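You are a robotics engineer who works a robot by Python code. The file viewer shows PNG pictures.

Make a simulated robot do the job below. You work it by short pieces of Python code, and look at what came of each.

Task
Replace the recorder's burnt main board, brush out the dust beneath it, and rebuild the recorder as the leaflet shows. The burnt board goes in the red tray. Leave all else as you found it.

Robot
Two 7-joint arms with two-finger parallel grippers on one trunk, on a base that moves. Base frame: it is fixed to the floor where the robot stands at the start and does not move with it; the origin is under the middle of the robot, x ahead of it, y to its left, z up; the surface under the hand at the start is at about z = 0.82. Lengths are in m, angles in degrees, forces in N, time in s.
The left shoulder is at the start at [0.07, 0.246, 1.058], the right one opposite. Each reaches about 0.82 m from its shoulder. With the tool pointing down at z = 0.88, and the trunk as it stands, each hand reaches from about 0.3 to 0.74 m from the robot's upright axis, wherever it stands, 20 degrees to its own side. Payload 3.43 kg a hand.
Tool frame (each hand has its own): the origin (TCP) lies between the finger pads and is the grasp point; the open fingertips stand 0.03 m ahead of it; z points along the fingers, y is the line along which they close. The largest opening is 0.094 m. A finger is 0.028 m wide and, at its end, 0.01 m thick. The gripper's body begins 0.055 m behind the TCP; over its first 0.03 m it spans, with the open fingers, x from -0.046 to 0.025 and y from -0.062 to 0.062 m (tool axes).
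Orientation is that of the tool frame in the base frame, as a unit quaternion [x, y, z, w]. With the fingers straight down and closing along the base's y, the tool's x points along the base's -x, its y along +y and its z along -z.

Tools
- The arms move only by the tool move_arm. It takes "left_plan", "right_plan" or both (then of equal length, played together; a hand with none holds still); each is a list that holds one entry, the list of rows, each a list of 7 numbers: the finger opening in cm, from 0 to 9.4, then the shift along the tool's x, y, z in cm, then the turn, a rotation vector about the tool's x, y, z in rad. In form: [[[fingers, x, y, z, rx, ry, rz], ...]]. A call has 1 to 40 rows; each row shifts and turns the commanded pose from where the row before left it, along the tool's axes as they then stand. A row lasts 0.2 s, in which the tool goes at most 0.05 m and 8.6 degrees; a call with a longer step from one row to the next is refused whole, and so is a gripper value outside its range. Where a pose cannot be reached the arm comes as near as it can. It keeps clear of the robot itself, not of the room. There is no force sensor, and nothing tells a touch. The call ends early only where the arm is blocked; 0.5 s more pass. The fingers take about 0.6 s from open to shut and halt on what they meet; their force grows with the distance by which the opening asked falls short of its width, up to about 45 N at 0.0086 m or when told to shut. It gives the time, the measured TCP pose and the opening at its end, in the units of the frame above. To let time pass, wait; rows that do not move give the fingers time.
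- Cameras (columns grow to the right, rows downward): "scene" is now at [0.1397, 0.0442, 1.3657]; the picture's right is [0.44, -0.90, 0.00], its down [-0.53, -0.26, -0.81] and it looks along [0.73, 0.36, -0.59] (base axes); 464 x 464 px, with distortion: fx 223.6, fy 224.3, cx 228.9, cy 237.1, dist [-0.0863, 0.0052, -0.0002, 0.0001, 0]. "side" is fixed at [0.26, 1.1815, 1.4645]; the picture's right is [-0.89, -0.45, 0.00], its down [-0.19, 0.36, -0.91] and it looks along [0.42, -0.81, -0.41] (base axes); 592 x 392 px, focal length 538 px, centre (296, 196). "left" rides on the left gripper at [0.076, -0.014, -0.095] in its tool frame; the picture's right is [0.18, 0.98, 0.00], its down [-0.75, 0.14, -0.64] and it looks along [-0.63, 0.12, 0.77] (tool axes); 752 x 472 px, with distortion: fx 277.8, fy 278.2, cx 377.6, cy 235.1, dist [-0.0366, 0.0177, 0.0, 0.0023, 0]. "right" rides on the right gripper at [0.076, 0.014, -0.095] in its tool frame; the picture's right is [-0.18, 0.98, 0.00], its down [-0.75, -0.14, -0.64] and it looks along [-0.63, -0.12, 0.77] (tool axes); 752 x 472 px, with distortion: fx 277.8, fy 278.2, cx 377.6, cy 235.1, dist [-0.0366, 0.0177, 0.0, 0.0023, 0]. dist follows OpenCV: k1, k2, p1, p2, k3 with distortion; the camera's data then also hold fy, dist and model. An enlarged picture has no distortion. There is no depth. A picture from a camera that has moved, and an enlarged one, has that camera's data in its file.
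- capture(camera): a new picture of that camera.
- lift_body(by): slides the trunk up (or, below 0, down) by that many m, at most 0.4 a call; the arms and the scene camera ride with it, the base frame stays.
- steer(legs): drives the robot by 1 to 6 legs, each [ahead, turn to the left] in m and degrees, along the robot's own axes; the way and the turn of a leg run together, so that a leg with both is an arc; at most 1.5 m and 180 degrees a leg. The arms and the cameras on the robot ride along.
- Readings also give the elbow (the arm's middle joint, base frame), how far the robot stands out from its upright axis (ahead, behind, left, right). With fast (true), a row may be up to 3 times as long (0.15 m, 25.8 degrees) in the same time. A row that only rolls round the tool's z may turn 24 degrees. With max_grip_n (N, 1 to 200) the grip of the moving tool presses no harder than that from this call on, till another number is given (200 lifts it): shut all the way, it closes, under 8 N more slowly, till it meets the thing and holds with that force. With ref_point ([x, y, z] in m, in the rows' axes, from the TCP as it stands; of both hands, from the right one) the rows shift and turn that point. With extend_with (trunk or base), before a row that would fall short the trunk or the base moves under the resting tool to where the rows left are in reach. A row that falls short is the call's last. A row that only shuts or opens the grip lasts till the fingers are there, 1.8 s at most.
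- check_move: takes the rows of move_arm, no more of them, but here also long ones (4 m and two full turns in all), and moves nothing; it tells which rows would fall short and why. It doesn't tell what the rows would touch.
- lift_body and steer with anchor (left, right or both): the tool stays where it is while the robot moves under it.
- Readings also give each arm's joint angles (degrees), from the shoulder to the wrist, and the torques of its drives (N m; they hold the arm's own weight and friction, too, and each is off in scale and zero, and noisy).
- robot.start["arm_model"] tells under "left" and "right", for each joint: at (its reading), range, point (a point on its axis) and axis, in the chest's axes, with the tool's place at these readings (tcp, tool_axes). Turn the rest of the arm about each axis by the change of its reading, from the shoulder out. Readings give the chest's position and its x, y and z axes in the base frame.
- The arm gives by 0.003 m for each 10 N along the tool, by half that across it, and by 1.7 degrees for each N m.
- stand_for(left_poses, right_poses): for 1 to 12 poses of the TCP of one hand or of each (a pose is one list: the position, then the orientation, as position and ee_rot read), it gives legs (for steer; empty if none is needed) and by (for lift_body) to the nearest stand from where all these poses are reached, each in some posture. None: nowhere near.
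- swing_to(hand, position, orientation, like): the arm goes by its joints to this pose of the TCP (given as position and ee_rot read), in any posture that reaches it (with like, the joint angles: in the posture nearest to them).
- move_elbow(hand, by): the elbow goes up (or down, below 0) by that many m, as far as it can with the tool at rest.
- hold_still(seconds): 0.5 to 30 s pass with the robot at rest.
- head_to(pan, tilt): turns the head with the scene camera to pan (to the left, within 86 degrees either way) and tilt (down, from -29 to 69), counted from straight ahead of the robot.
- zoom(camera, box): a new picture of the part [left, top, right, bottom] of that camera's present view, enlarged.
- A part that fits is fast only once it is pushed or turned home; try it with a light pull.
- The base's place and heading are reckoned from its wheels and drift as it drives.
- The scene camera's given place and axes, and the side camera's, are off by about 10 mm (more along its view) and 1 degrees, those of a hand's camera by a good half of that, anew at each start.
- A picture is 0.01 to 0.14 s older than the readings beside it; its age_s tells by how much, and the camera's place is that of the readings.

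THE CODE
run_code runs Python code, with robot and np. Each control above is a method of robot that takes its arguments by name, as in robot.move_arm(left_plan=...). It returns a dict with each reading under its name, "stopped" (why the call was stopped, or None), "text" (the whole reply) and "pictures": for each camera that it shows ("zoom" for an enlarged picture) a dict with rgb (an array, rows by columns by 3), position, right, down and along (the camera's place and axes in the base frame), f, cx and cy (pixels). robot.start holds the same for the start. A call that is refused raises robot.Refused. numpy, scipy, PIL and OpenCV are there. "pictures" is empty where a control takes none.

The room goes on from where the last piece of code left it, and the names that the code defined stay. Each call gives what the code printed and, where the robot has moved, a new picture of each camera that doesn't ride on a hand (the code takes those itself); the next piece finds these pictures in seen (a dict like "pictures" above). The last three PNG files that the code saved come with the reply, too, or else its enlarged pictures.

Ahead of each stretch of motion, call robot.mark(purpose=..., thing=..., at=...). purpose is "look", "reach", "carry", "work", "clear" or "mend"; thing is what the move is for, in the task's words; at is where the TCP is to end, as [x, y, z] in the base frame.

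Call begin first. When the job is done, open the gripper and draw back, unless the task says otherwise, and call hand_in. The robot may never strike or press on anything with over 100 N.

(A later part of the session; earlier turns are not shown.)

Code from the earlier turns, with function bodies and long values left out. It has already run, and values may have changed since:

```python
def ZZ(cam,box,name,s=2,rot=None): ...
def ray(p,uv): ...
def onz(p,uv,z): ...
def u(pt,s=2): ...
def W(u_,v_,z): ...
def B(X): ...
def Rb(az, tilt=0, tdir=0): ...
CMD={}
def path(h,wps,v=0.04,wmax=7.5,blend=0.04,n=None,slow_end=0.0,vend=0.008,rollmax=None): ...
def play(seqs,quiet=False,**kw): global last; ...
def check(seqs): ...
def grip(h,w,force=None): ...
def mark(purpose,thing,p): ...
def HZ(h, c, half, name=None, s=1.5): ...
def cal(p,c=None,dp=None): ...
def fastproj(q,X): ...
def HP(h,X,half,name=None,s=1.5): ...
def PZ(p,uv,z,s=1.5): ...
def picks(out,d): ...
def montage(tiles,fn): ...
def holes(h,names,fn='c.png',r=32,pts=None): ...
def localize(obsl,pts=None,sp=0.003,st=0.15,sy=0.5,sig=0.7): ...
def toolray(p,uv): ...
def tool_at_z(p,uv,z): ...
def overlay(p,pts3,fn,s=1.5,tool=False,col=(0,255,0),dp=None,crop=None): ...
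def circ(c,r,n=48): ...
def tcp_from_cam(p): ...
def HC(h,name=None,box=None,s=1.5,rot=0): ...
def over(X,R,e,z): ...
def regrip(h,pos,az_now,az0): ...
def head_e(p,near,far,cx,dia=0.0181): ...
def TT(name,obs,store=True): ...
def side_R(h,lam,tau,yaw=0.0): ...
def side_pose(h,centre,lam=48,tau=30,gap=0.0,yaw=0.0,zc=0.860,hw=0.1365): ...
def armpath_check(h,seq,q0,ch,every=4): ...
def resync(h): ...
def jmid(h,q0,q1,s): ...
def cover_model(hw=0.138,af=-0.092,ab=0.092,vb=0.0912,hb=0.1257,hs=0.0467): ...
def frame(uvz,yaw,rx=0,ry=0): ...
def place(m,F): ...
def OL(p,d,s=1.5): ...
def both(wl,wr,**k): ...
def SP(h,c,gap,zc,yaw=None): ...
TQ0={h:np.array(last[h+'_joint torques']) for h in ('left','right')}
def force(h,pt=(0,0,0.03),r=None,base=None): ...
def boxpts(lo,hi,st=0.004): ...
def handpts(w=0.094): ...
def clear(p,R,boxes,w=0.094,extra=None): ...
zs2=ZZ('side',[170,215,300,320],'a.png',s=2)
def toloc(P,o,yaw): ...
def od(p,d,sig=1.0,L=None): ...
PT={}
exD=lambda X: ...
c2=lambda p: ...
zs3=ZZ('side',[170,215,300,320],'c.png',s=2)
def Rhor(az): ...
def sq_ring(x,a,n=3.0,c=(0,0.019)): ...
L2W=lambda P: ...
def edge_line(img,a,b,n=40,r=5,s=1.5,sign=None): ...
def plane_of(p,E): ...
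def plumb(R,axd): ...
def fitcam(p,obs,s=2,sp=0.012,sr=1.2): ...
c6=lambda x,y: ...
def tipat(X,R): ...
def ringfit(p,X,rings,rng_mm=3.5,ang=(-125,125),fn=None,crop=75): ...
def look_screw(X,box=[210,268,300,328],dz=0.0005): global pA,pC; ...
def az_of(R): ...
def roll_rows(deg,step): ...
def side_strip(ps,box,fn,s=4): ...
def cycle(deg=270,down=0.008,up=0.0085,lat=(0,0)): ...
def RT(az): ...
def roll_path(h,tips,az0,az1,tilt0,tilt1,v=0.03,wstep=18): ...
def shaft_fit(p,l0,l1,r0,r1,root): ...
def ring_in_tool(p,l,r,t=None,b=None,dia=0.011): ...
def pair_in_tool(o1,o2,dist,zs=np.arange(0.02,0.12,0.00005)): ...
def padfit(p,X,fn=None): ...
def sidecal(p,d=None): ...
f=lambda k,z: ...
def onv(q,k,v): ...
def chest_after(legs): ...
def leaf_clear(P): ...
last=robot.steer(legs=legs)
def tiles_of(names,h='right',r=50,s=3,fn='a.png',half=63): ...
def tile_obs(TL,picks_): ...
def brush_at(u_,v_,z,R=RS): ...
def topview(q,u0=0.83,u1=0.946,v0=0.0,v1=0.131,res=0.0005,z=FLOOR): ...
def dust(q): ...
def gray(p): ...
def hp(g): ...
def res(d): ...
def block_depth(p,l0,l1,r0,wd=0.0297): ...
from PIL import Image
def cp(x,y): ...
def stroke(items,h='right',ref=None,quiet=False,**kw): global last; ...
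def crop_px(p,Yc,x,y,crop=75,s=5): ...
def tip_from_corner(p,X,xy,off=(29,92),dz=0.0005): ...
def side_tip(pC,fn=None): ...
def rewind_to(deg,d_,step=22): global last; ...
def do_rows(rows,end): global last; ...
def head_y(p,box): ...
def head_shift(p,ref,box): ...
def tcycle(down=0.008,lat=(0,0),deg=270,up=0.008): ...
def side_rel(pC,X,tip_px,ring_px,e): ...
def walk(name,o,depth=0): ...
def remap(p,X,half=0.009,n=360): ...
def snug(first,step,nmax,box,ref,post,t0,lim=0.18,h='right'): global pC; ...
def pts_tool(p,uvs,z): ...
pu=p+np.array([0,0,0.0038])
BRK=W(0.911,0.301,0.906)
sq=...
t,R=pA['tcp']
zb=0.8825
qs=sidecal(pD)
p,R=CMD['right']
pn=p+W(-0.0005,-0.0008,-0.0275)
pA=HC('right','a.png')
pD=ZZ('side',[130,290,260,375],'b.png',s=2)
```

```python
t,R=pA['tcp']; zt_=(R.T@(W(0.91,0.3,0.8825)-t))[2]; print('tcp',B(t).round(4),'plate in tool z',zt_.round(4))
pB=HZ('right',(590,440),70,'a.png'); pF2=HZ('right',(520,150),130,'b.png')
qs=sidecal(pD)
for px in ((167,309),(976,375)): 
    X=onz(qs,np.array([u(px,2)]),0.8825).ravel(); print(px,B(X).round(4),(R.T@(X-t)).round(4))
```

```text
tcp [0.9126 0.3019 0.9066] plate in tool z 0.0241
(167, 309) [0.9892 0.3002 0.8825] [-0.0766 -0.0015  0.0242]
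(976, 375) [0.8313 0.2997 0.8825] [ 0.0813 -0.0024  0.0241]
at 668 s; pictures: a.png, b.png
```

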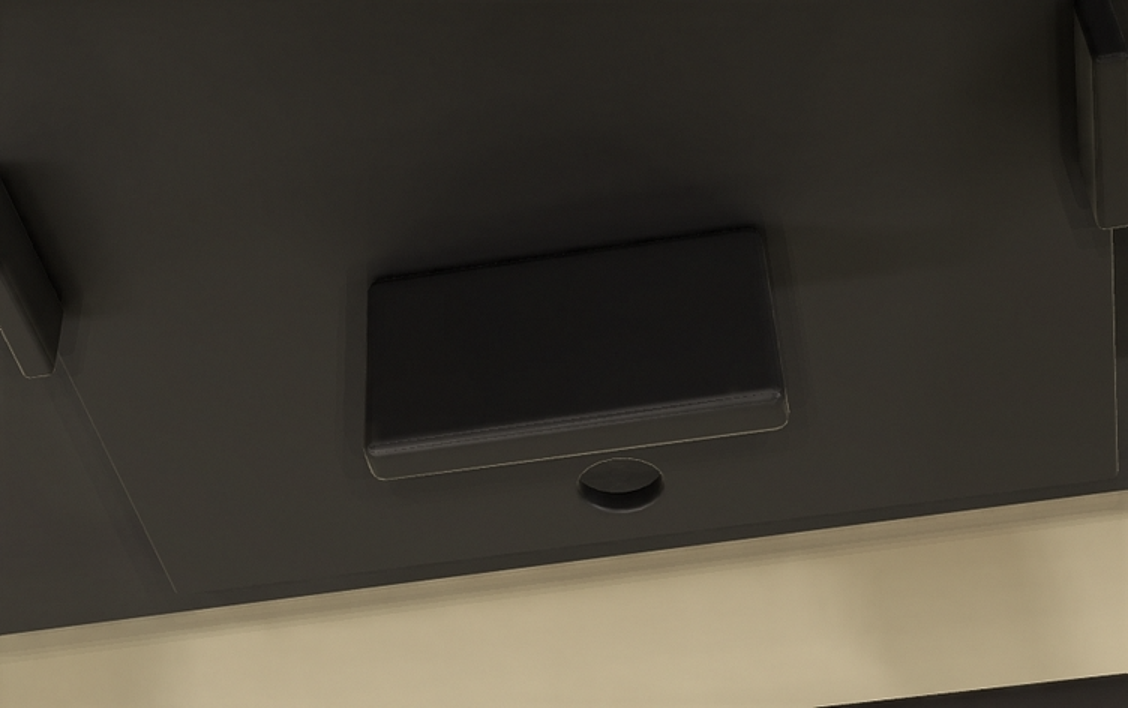

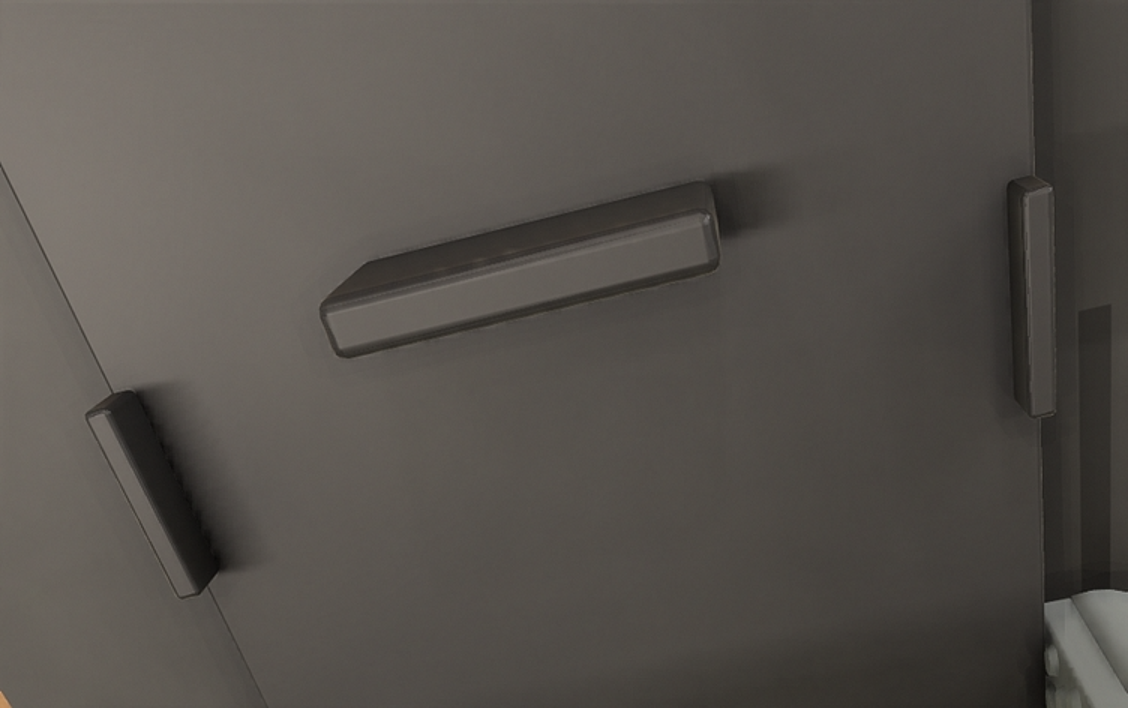

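```python
def brk_fit(pB,hole,pF,eR,eL,eRb,eLb):
    for z in (0.022,0.023,0.024,0.025):
        h_=pts_tool(pB,[hole],z)[0]; a=pts_tool(pF,eR,z); b=pts_tool(pF,eL,z); c=pts_tool(pB,[eRb,eLb],z)
        print(z,'hole',h_[:2].round(4),'R edge',a[:,:2].round(4).tolist(),'L edge',b[:,:2].round(4).tolist(),'back',c[:,:2].round(4).tolist(),'w',(b[:,1].mean()-a[:,1].mean()).round(4))
brk_fit(pB,(621,484),pF2,[(0,163),(268,706)],[(1030,0),(1043,590)],(176,591),(1117,472))
BRS=W(0.888-0.0008+0.0023,0.0777,0.882)
p0,R0=CMD['right']
sq=path('right',[(p0+np.array([0,0,0.03]),R0,0.0),(BRS+W(0,0.01,0.05),Rb(180.5),0.0),(BRS+np.array([0,0,0.027]),Rb(180.5),0.0)],v=0.03,blend=0.03,slow_end=0.006)
print(len(sq),check({'right':sq}))
for s_ in sq: print(B(s_[0]).round(3))
```

```text
0.022 hole [-0.0754  0.0006] R edge [[0.068, -0.0374], [0.0224, -0.0372]] L edge [[0.0625, 0.0374], [0.0193, 0.0375]] back [[-0.0823, -0.0368], [-0.0815, 0.038]] w 0.0747
0.023 hole [-0.0768  0.0004] R edge [[0.068, -0.0379], [0.0219, -0.0377]] L edge [[0.0624, 0.0376], [0.0188, 0.0377]] back [[-0.0838, -0.0373], [-0.083, 0.0382]] w 0.0754
0.024 hole [-0.0781  0.0003] R edge [[0.068, -0.0385], [0.0215, -0.0382]] L edge [[0.0624, 0.0378], [0.0183, 0.0379]] back [[-0.0852, -0.0378], [-0.0844, 0.0384]] w 0.0762
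0.025 hole [-0.0795  0.0001] R edge [[0.068, -0.039], [0.021, -0.0387]] L edge [[0.0623, 0.038], [0.0178, 0.0381]] back [[-0.0867, -0.0383], [-0.0859, 0.0386]] w 0.0769
12 every row is in reach
[0.91  0.3   0.912]
[0.91  0.298 0.928]
[0.908 0.277 0.934]
[0.905 0.248 0.934]
[0.903 0.22  0.934]
[0.9   0.192 0.933]
[0.897 0.163 0.933]
[0.894 0.135 0.933]
[0.891 0.106 0.932]
[0.89  0.086 0.926]
[0.889 0.08  0.915]
[0.889 0.078 0.909]
at 668 s; pictures: scene, side
```

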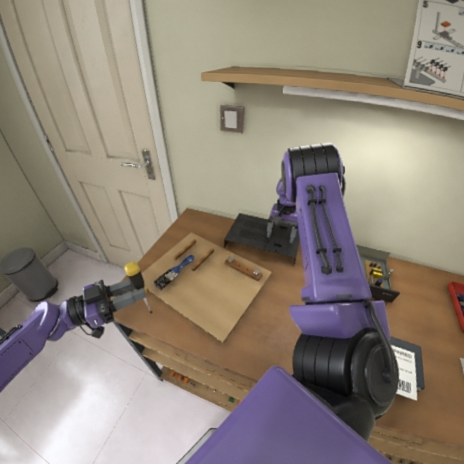

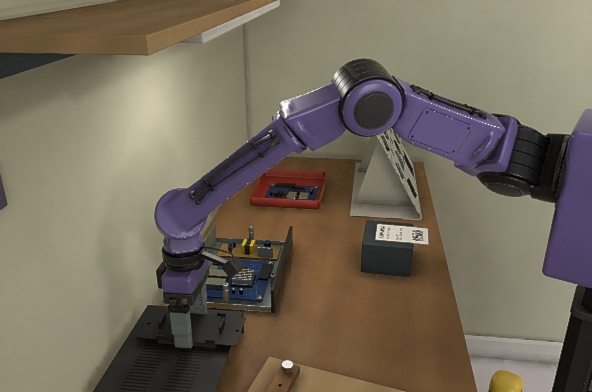

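```python
mark('carry','disk bracket',BRS); play({'right':sq})
pA=HC('right','a.png'); pD=ZZ('side',[185,235,295,310],'b.png',s=2)
q=cal(pA)
for n in ('postL','postR','sFL','rFL','rFR','rBL','sBR','bigcap','cap1','tr1','tr2','pl1','pl3','bpF','bpB'): print(n,(fastproj(q,PT[n])[0]*1.5).round())
```

```text
right at [0.8909 0.0759 0.909 ] err mm [ 1.4 -1.8  0. ] deg [ 0.34 -0.06 -0.18] w 0.075 q [153.0, 47.3, -65.5, 81.9, 26.0, -54.0, -2.3] elb [0.64 0.14 1.31] tq [5.77, -14.25, -0.43, -6.32, -0.29, 0.21, 0.16] cz 1.1579
postL [805. 249.]
postR [106. 377.]
sFL [700.   2.]
rFL [697.   2.]
rFR [282. 111.]
rBL [699. 331.]
sBR [427. 378.]
bigcap [122. 224.]
cap1 [272. 377.]
tr1 [258. 305.]
tr2 [277. 330.]
pl1 [142. 152.]
pl3 [233. 256.]
bpF [483. -44.]
bpB [594. 416.]
at 671 s; pictures: scene, side, a.png, b.png
```

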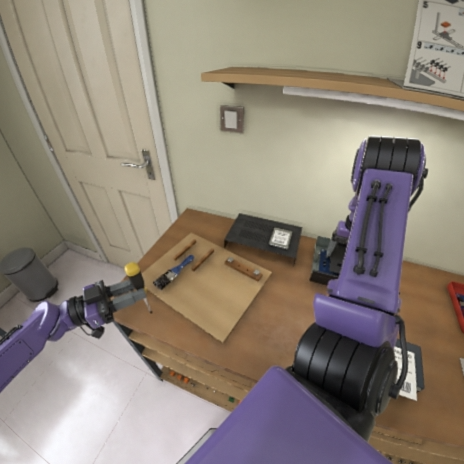

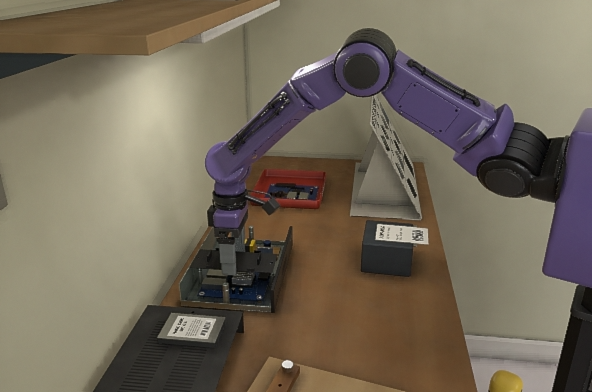

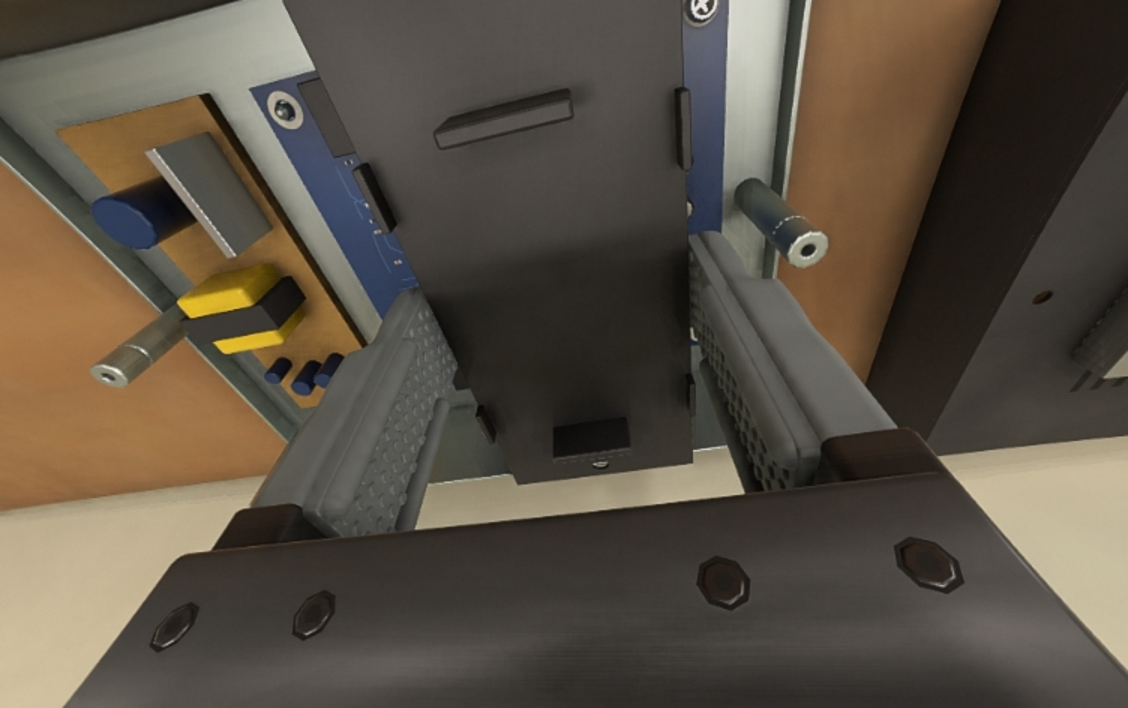

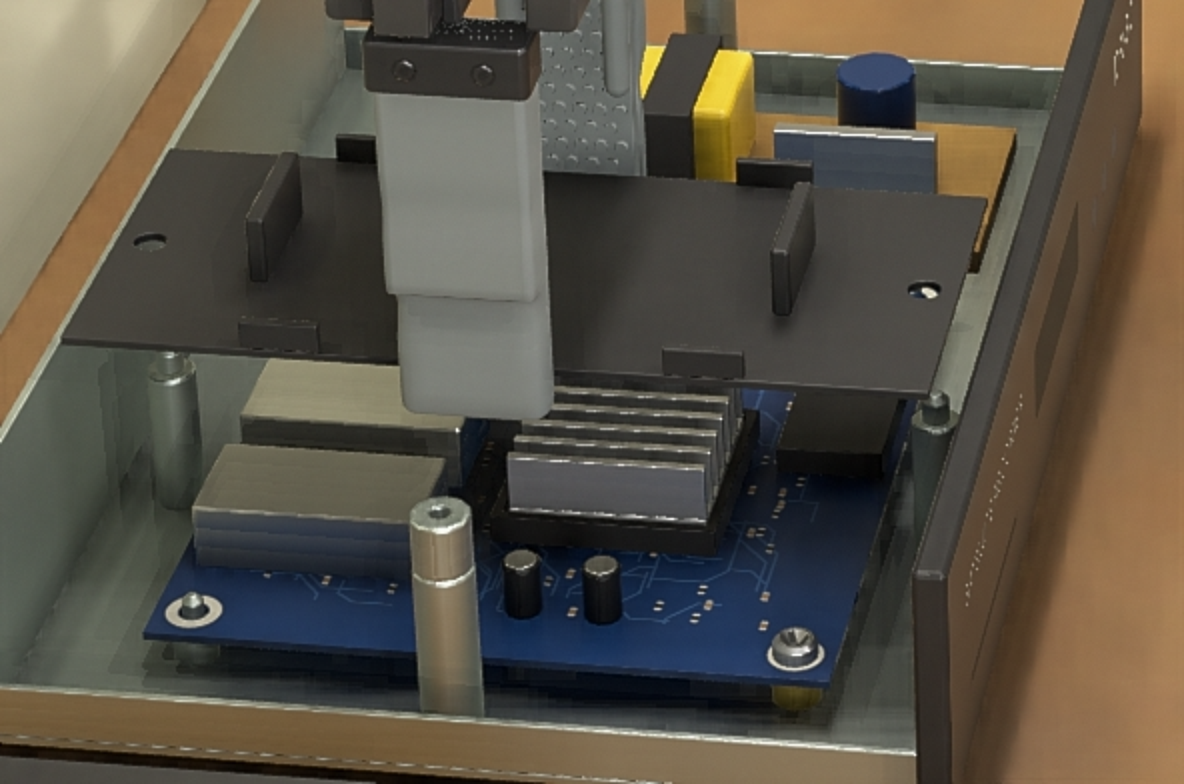

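```python
TL=tiles_of(['postL','postR','rFR','bigcap'],r=75,s=2)
pB=HZ('right',(590,440),70,'b.png')
```

```text
at 671 s; pictures: a.png, b.png
```

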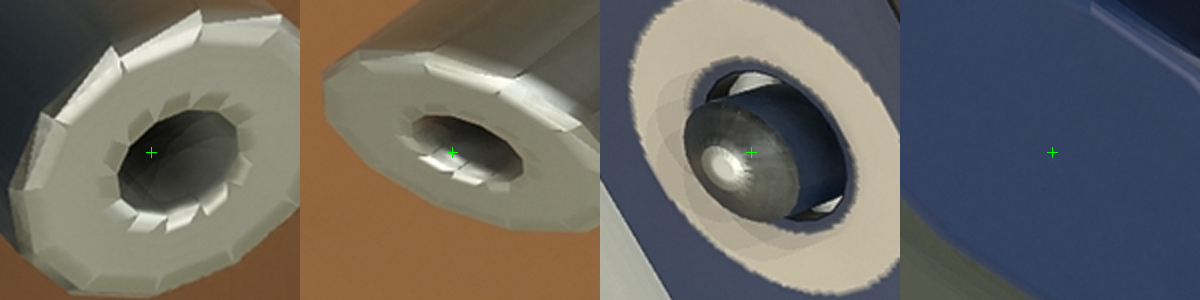

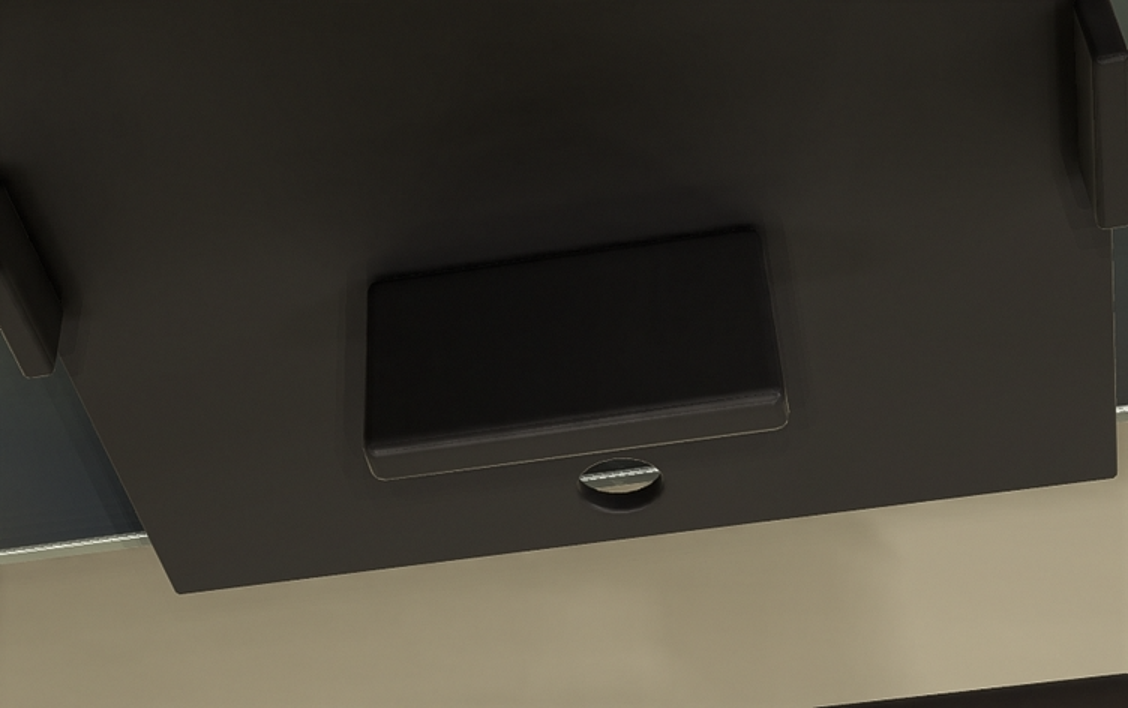

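```python
ob=tile_obs(TL,{'postL':(178,162),'postR':(468,146),'rFR':(775,145)})
t,R,dp=localize(ob,sig=2.0)
hB=np.array([-0.0773,0.0003,0.0235]); hF=np.array([0.0809,-0.0004,0.0235])
print('tcp',B(t).round(4),az_of(R),'tilt',B(R[:,2]).round(4))
for n,h_ in (('bpF',hF),('bpB',hB)): print(n,'hole',B(t+R@h_).round(4),'pin',B(PT[n]).round(4),'hole-pin mm',(B(t+R@h_-PT[n])*1000).round(1))
# side camera: holes and pins
qs=sidecal(pD)
def side_at_v(qs,px,v_,s=2):
    o=B(qs['position']); d=B(ray(qs,u(px,s))[0]); return (o+d*(v_-o[1])/d[1]).round(4)
print('holes',side_at_v(qs,(925,290),0.0765),side_at_v(qs,(150,241),0.078))
print('pin collars',side_at_v(qs,(936,425),0.0765),side_at_v(qs,(172,369),0.078),'pin top',side_at_v(qs,(936,395),0.0765))
```

```text
loc corr mm [-0.31 -0.95 -0.1 ] +- [0.15 0.25 0.21] deg [-0.05 -0.05  0.16] res px 0.8
tcp [0.8912 0.0775 0.9095] 180.637906305669 tilt [ 0.003   0.0038 -1.    ]
bpF hole [0.8104 0.0763 0.8857] pin [0.8089 0.0769 0.8619] hole-pin mm [ 1.5 -0.6 23.8]
bpB hole [0.9686 0.0787 0.8862] pin [0.9671 0.0784 0.8605] hole-pin mm [ 1.5  0.3 25.7]
holes [0.81   0.0765 0.8851] [0.9682 0.078  0.8852]
pin collars [0.8084 0.0765 0.8538] [0.9659 0.078  0.8552] pin top [0.8083 0.0765 0.8608]
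at 671 s; pictures: none, as the robot has not moved
```

```python
p,Rc=CMD['right']; Rn=Rb(az_of(Rc)-0.25); p1=p+W(-0.0015,0.0002,-0.006); pn=p+W(-0.0015,0.0002,-0.0195)
mark('carry','disk bracket',BRS); play({'right':path('right',[(p1,Rn,0.0),(pn,Rn,0.0)],v=0.009,blend=0.004)})
TQ0['right']=np.array(last['right_joint torques'])
TL=tiles_of(['postL','postR','rFR'],r=100,s=2); pD=ZZ('side',[185,235,295,310],'b.png',s=2)
```

```text
right at [0.8877 0.0781 0.8908] err mm [-0.3  0.2  1.3] deg [0.36 0.05 0.07] w 0.075 q [151.5, 49.1, -64.0, 82.0, 25.3, -51.4, -3.0] elb [0.64 0.14 1.3 ] tq [4.87, -15.22, 0.19, -6.03, -0.28, 0.24, 0.11] cz 1.1579
at 672 s; pictures: scene, side, a.png, b.png
```

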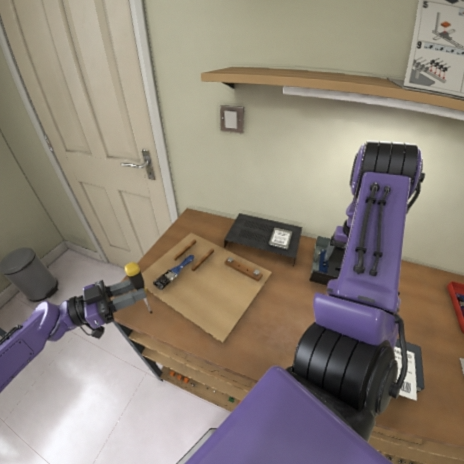

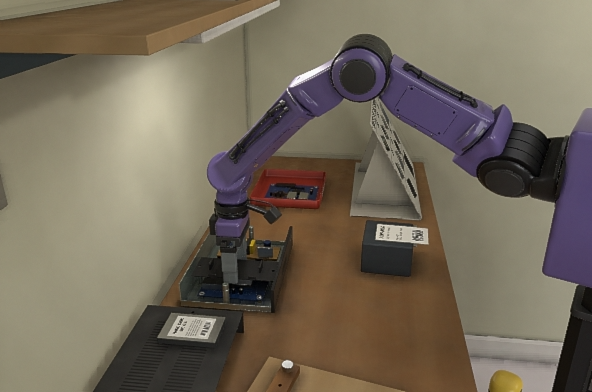

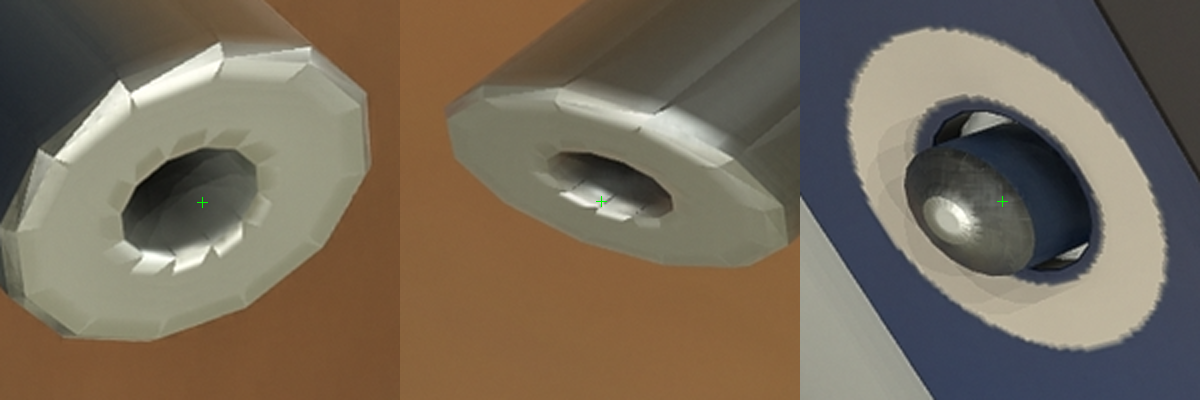

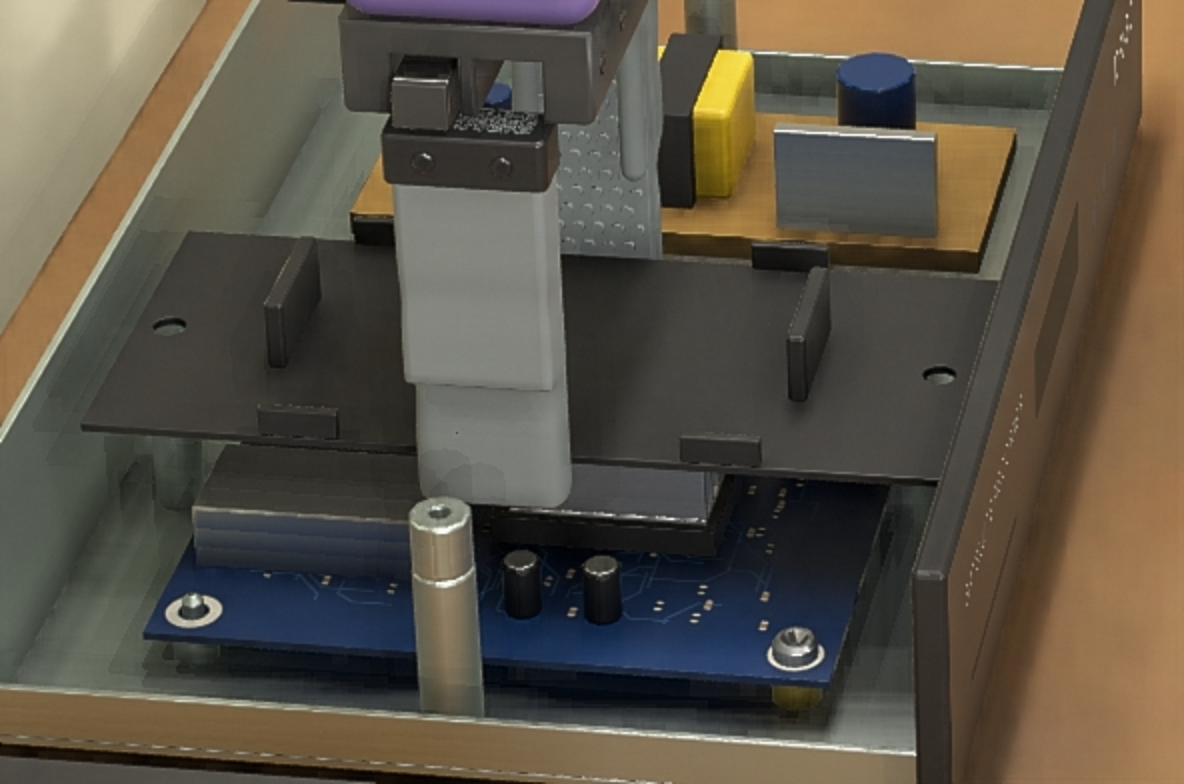

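```python
ob=tile_obs(TL,{'postL':(189,198),'postR':(611,186),'rFR':(1011,190)})
t,R,dp=localize(ob,sig=2.0)
print('tcp',B(t).round(4),az_of(R),'tilt',B(R[:,2]).round(4))
for n,h_ in (('bpF',hF),('bpB',hB)): print(n,'hole',B(t+R@h_).round(4),'hole-pin mm',(B(t+R@h_-PT[n])*1000).round(1))
qs=sidecal(pD)
print('holes',side_at_v(qs,(939,375),0.0765),side_at_v(qs,(169,326),0.078))
```

```text
loc corr mm [-0.08  0.04  0.67] +- [0.12 0.21 0.18] deg [-0.01 -0.07  0.11] res px 1.6
tcp [0.8886 0.0786 0.8907] 180.5394299394894 tilt [ 0.001   0.0042 -1.    ]
bpF hole [0.8077 0.0776 0.8671] hole-pin mm [-1.2  0.7  5.2]
bpB hole [0.9659 0.0798 0.8673] hole-pin mm [-1.2  1.3  6.8]
holes [0.8076 0.0765 0.8656] [0.9658 0.078  0.8654]
at 672 s; pictures: none, as the robot has not moved
```

```python
p,Rc=CMD['right']; p1=p+W(0.0008,-0.0008,-0.002); pn=p1+W(0,0,-0.0075)
mark('carry','disk bracket',pn); play({'right':path('right',[(p1,Rc,0.0),(pn,Rc,0.0)],v=0.004,n=4)})
print('force',force('right'))
pB=HZ('right',(590,440),70,'a.png'); pD=ZZ('side',[185,235,295,310],'b.png',s=2)
```

```text
right at [0.8886 0.0774 0.8811] err mm [-0.2  0.3  1.1] deg [0.25 0.07 0.07] w 0.075 q [150.6, 50.4, -63.1, 81.1, 24.9, -50.7, -3.1] elb [0.65 0.14 1.3 ] tq [4.49, -12.83, 0.08, -4.44, -0.34, 0.22, 0.16] cz 1.1579
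force [-0.2 -0.3 -5.4]
at 674 s; pictures: scene, side, a.png, b.png
```

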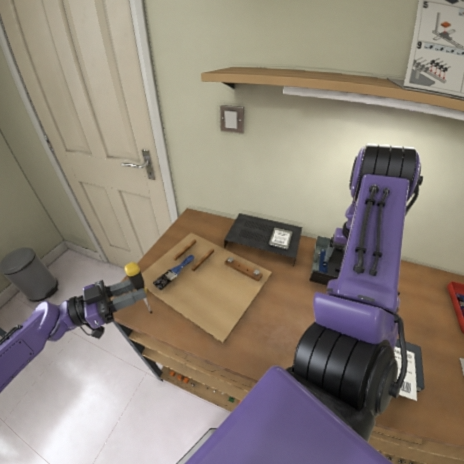

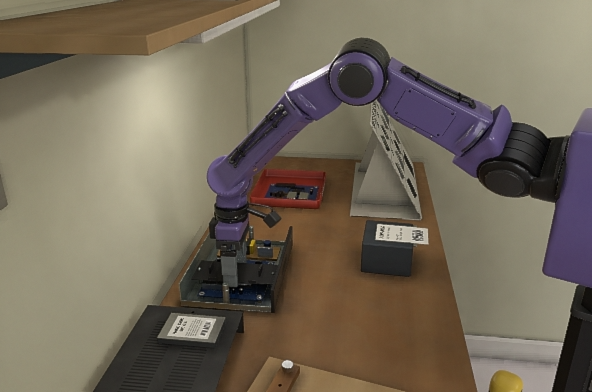

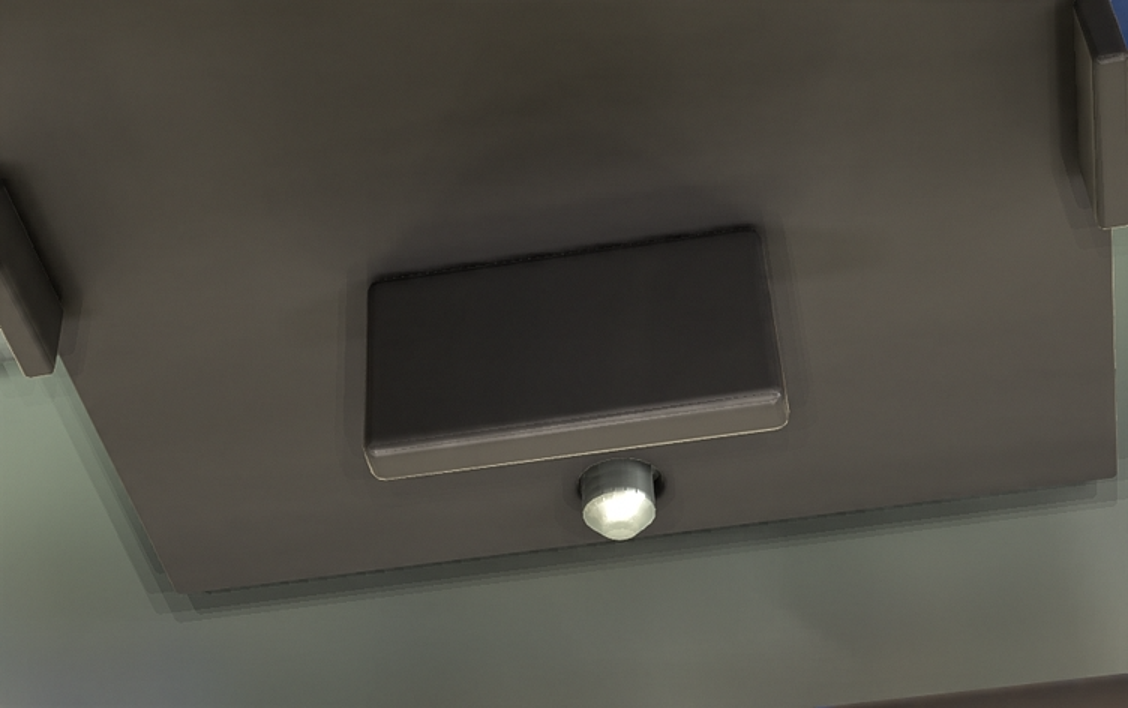

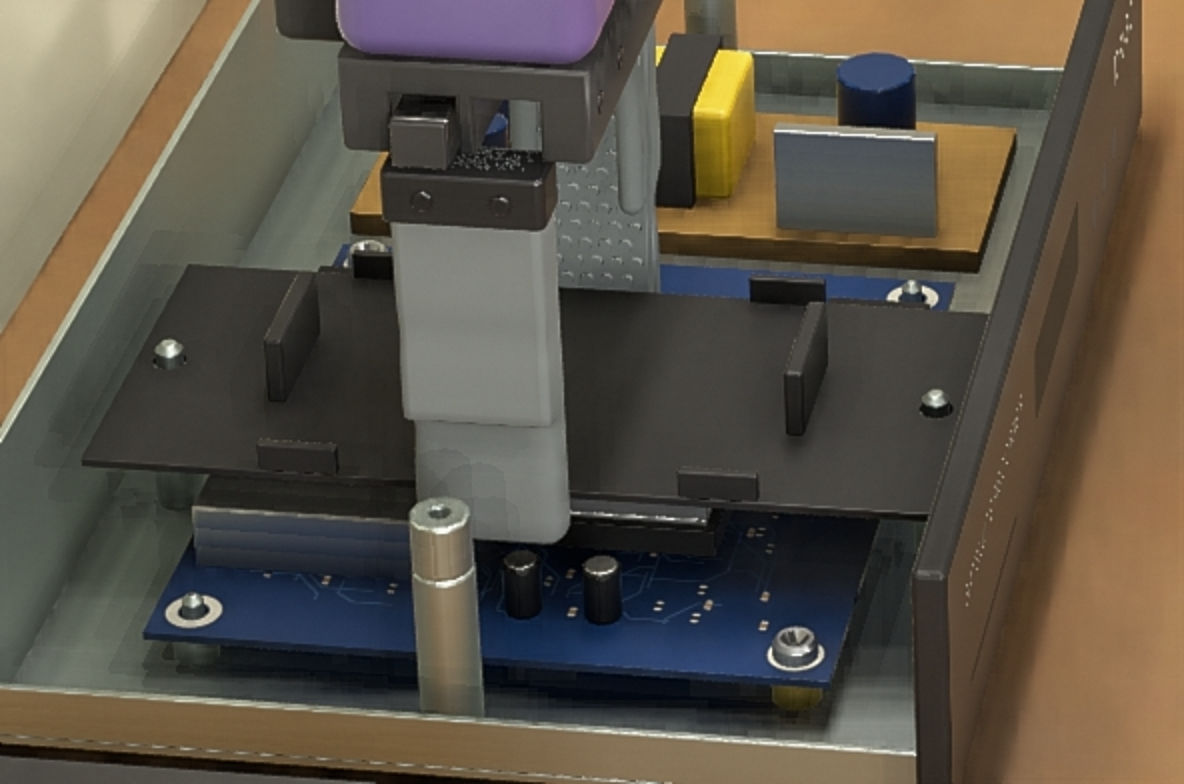

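```python
REF_S=pD['rgb'].copy()
p,Rc=CMD['right']; pn=p+W(0,0,-0.0025)
mark('work','disk bracket',pn); play({'right':path('right',[(pn,Rc,0.0)],v=0.004,n=2)})
print('force',force('right'))
pD=ZZ('side',[185,235,295,310],'b.png',s=2)
print('front stop',head_shift(pD,REF_S,(770,300,840,440)),'back stop',head_shift(pD,REF_S,(255,275,330,405)))
Image.fromarray(np.vstack([np.hstack([remap(p,X_,half=0.016,n=360) for p in (zs2,zs3,pD)]) for X_ in (W(0.809,0.077,0.858),W(0.967,0.078,0.858))])).save('a.png')
```

```text
right at [0.8886 0.0774 0.8811] err mm [-0.2  0.3  3.6] deg [ 0.23 -0.04  0.07] w 0.075 q [150.5, 50.5, -63.1, 81.0, 24.9, -50.7, -3.1] elb [0.65 0.14 1.29] tq [3.75, -10.28, 0.1, -3.9, -0.29, -0.19, 0.17] cz 1.1581
force [-1.9 -0.  -8. ]
front stop (0.0, 0.0, 1.0) back stop (0.0, 0.0, 1.0)
at 674 s; pictures: scene, side, b.png, a.png
```

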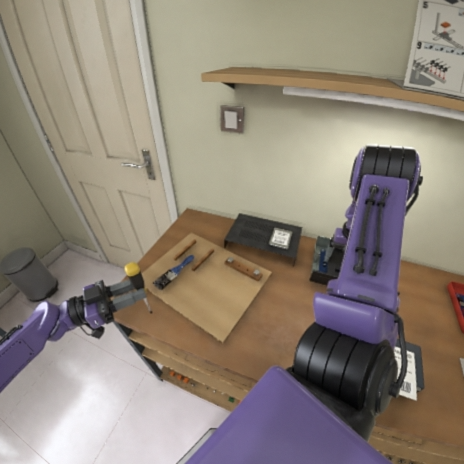

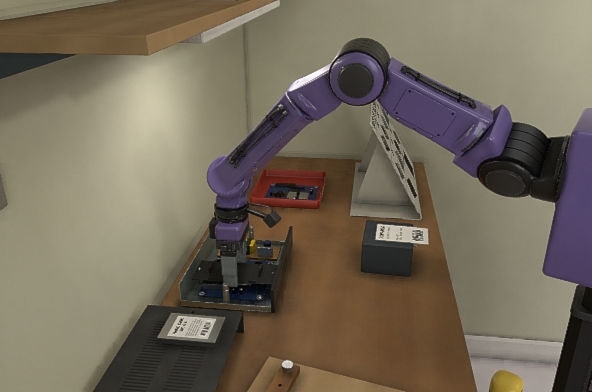

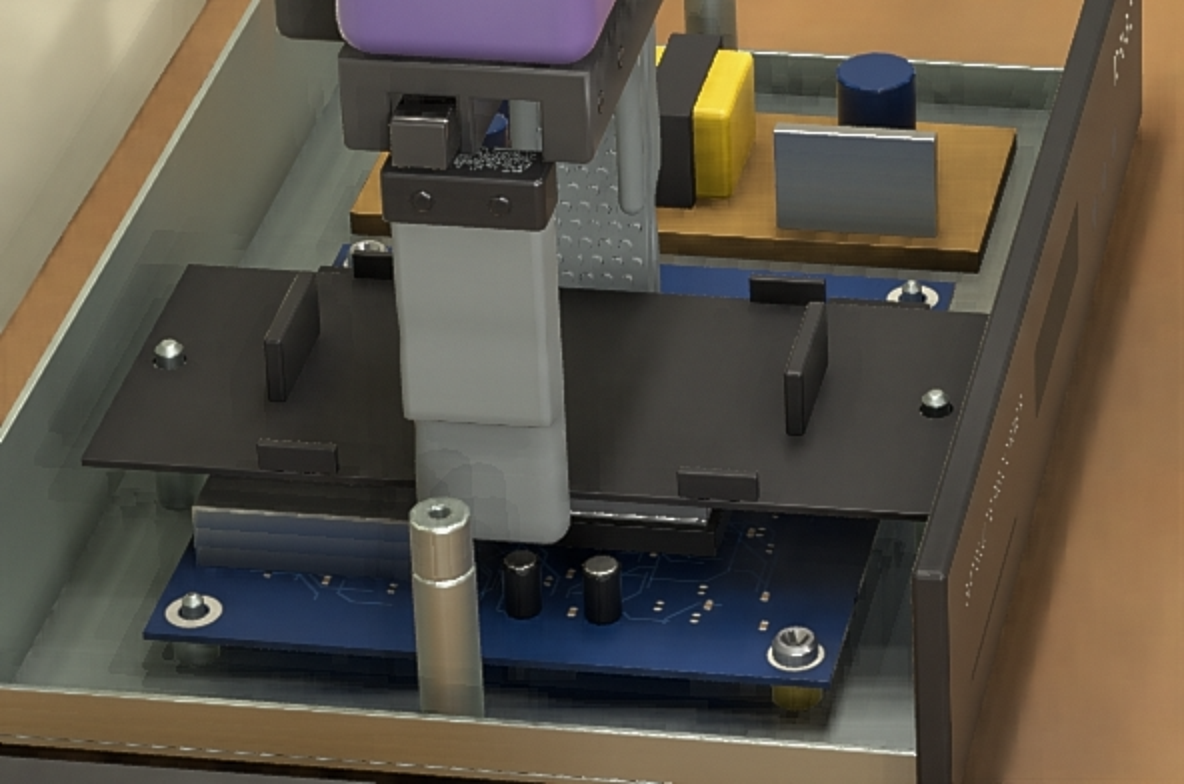

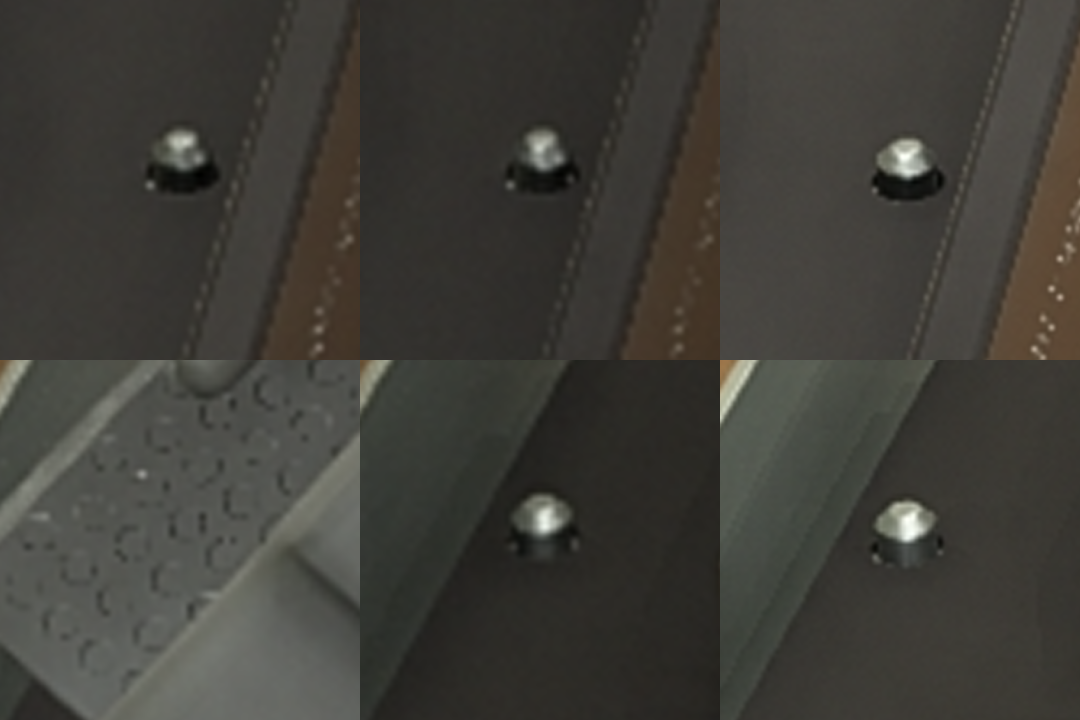

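```python
p,R=CMD['right']; pu=p+np.array([0,0,0.003])
mark('clear','disk bracket',pu); play({'right':[(pu,R,0.0),(pu,R,8.5)]},quiet=True)
resync('right'); p,R=CMD['right']
DSK=W(0.9115,0.2997,0.9014)
sq=path('right',[(p+np.array([0,0,0.048]),R,8.5),(DSK+W(0,-0.01,0.04),Rb(180),8.5),(DSK+np.array([0,0,0.022]),Rb(180),8.5)],v=0.035,blend=0.02)
print(len(sq),check({'right':sq}))
for s_ in sq: print(B(s_[0]).round(3))
mark('reach','hard disk',DSK); play({'right':sq})
pA=HZ('right',(565,260),250,'a.png'); pD=ZZ('side',[185,235,295,310],'b.png',s=2)
Image.fromarray(np.vstack([np.hstack([remap(p,X_,half=0.016,n=360) for p in (zs3,pD)]) for X_ in (W(0.809,0.077,0.858),W(0.967,0.078,0.858))])).save('c.png')
```

```text
11 every row is in reach
[0.888 0.077 0.89 ]
[0.888 0.077 0.909]
[0.889 0.088 0.929]
[0.893 0.12  0.932]
[0.896 0.153 0.934]
[0.9   0.187 0.936]
[0.904 0.22  0.938]
[0.908 0.254 0.939]
[0.911 0.283 0.941]
[0.911 0.296 0.93 ]
[0.911 0.3   0.923]
right at [0.9144 0.3004 0.9238] err mm [2.9 0.7 0.4] deg [-0.02 -0.11 -0.02] w 0.085 q [130.7, 34.7, -38.6, 70.1, 30.1, -62.7, 25.5] elb [0.63 0.25 1.29] tq [12.34, -7.82, -0.52, -6.12, -0.21, 0.21, 0.08] cz 1.1581
at 678 s; pictures: scene, side, a.png, b.png, c.png
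```

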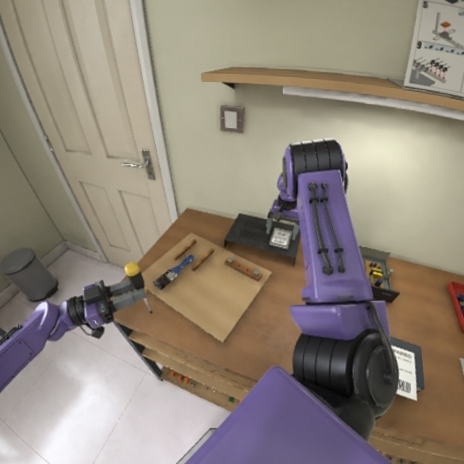

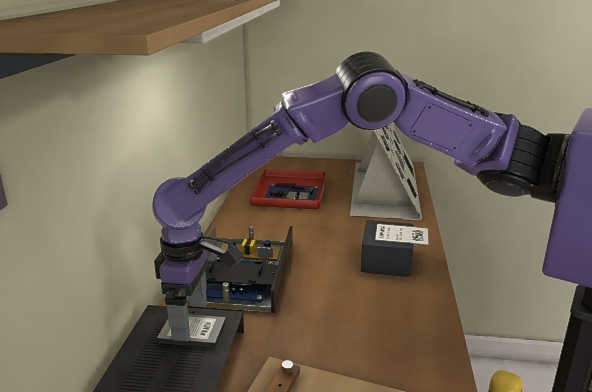

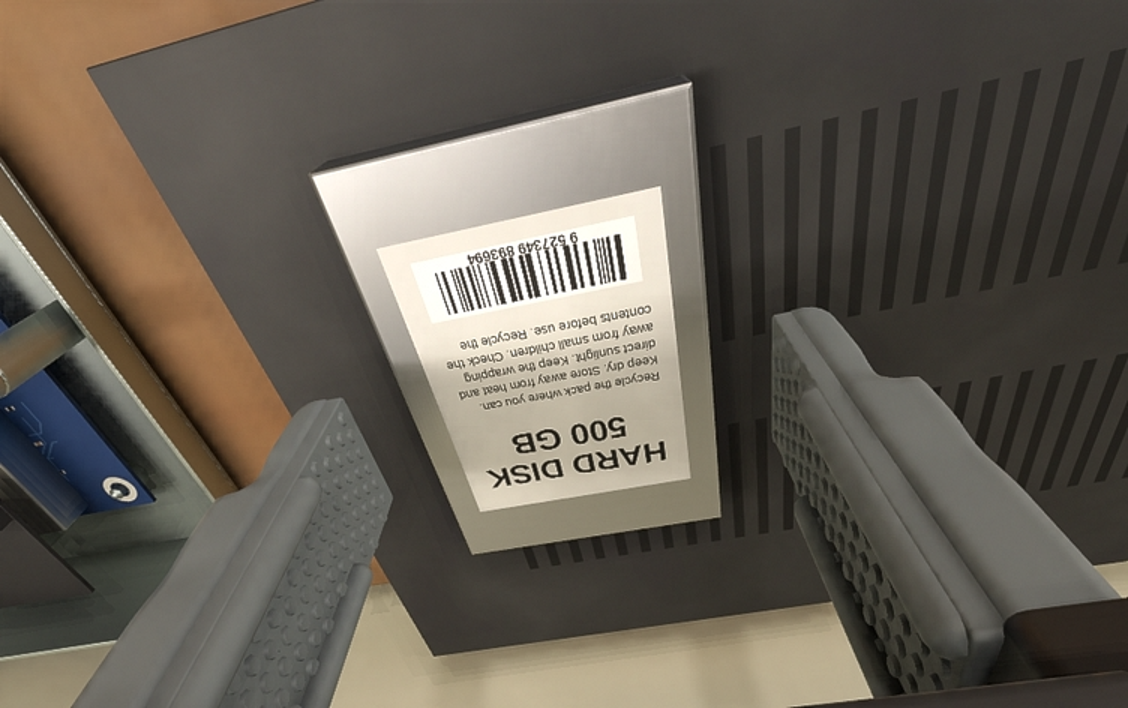

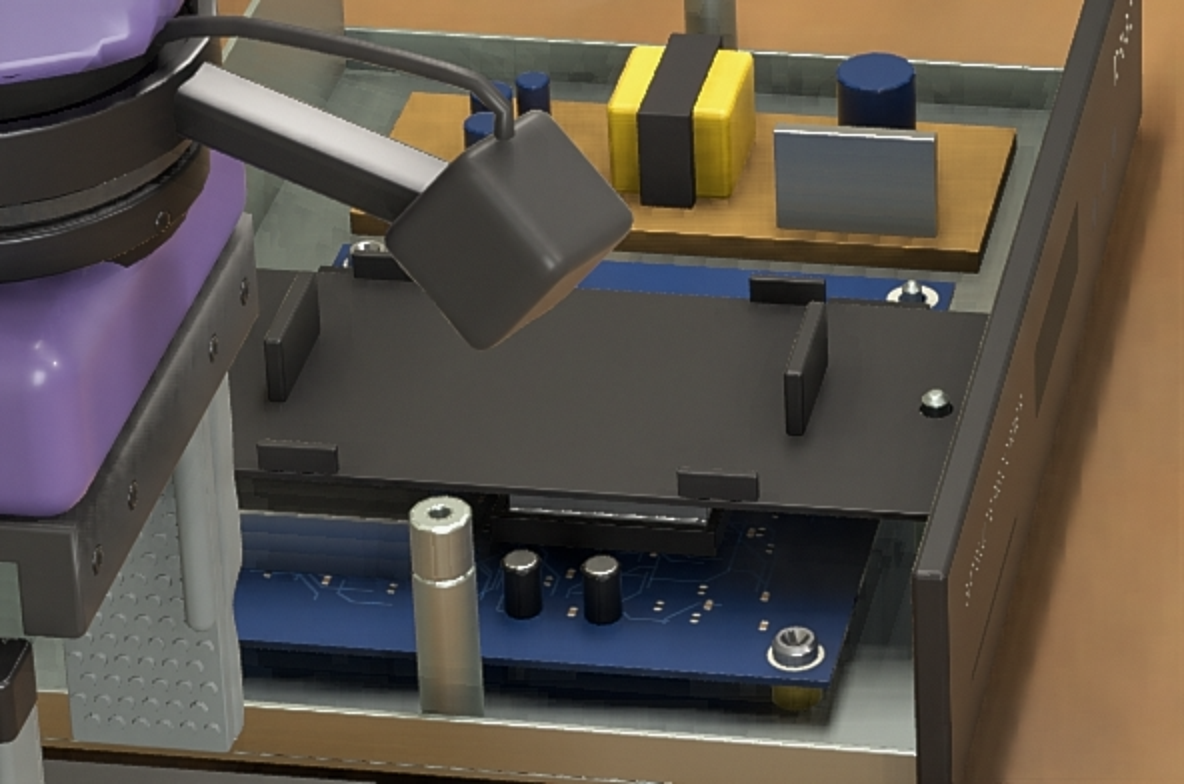

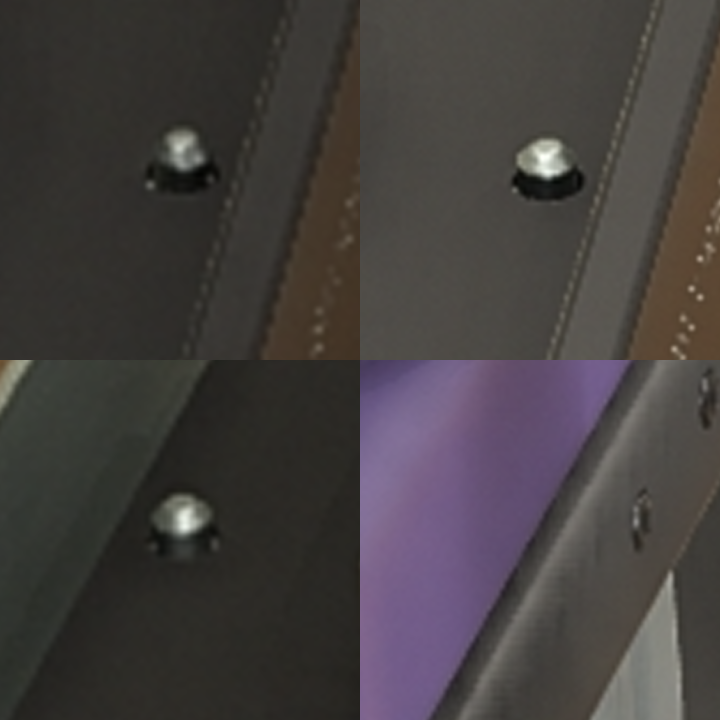

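```python
cs_=[(311,175),(693,82),(721,517),(472,554)]
t,R=pA['tcp']; print('tcp',B(t).round(4),az_of(R))
best=None
for z in np.arange(0.877,0.886,0.0005):
    P_=PZ(pA,cs_,z); L=[np.linalg.norm(P_[i]-P_[(i+1)%4]) for i in range(4)]; er=abs(L[0]+L[2]-0.14)+abs(L[1]+L[3]-0.2)
    if best is None or er<best[0]: best=(er,z,P_,L)
er,z,P_,L=best; dd=P_[3]-P_[0]+P_[2]-P_[1]; yaw=np.degrees(np.arctan2(dd[1],dd[0])); print(z,P_.mean(0).round(4),np.round(L,4),yaw)
mv=P_.mean(0)+np.array([0,0,0.0205])-B(t); print(mv)
p,Rc=CMD['right']; pn=p+W(*mv)
mark('reach','hard disk',pn); play({'right':path('right',[(pn,Rb(az_of(Rc)+yaw-(az_of(R)-180)),8.2)],v=0.014)})
grip('right',0.0,30)
pA=HZ('right',(565,260),250,'a.png'); pD=ZZ('side',[130,290,260,375],'b.png',s=2)
```

```text
tcp [0.9135 0.3004 0.9235] 179.85597847092038
0.8804999999999996 [0.9113 0.299  0.8805] [0.0696 0.1001 0.07   0.0998] -0.17555129554341883
[-0.0022 -0.0014 -0.0225]
right at [0.9109 0.2997 0.9002] err mm [ 1.6  1.4 -0.7] deg [ 0.09 -0.13  0.01] w 0.0833 q [128.4, 35.8, -37.1, 70.5, 29.8, -59.7, 24.0] elb [0.63 0.25 1.28] tq [12.35, -7.91, -0.69, -6.69, -0.14, 0.06, 0.21] cz 1.1581
right at [0.9114 0.2997 0.9004] err mm [ 2.1  1.4 -0.5] deg [0.   0.   0.01] w 0.0694 q [128.3, 35.8, -37.1, 70.3, 29.8, -59.9, 24.1] elb [0.64 0.25 1.28] tq [11.89, -8.29, -0.09, -6.94, -0.18, 0.05, 0.12] cz 1.1568
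at 681 s; pictures: scene, side, a.png, b.png
```

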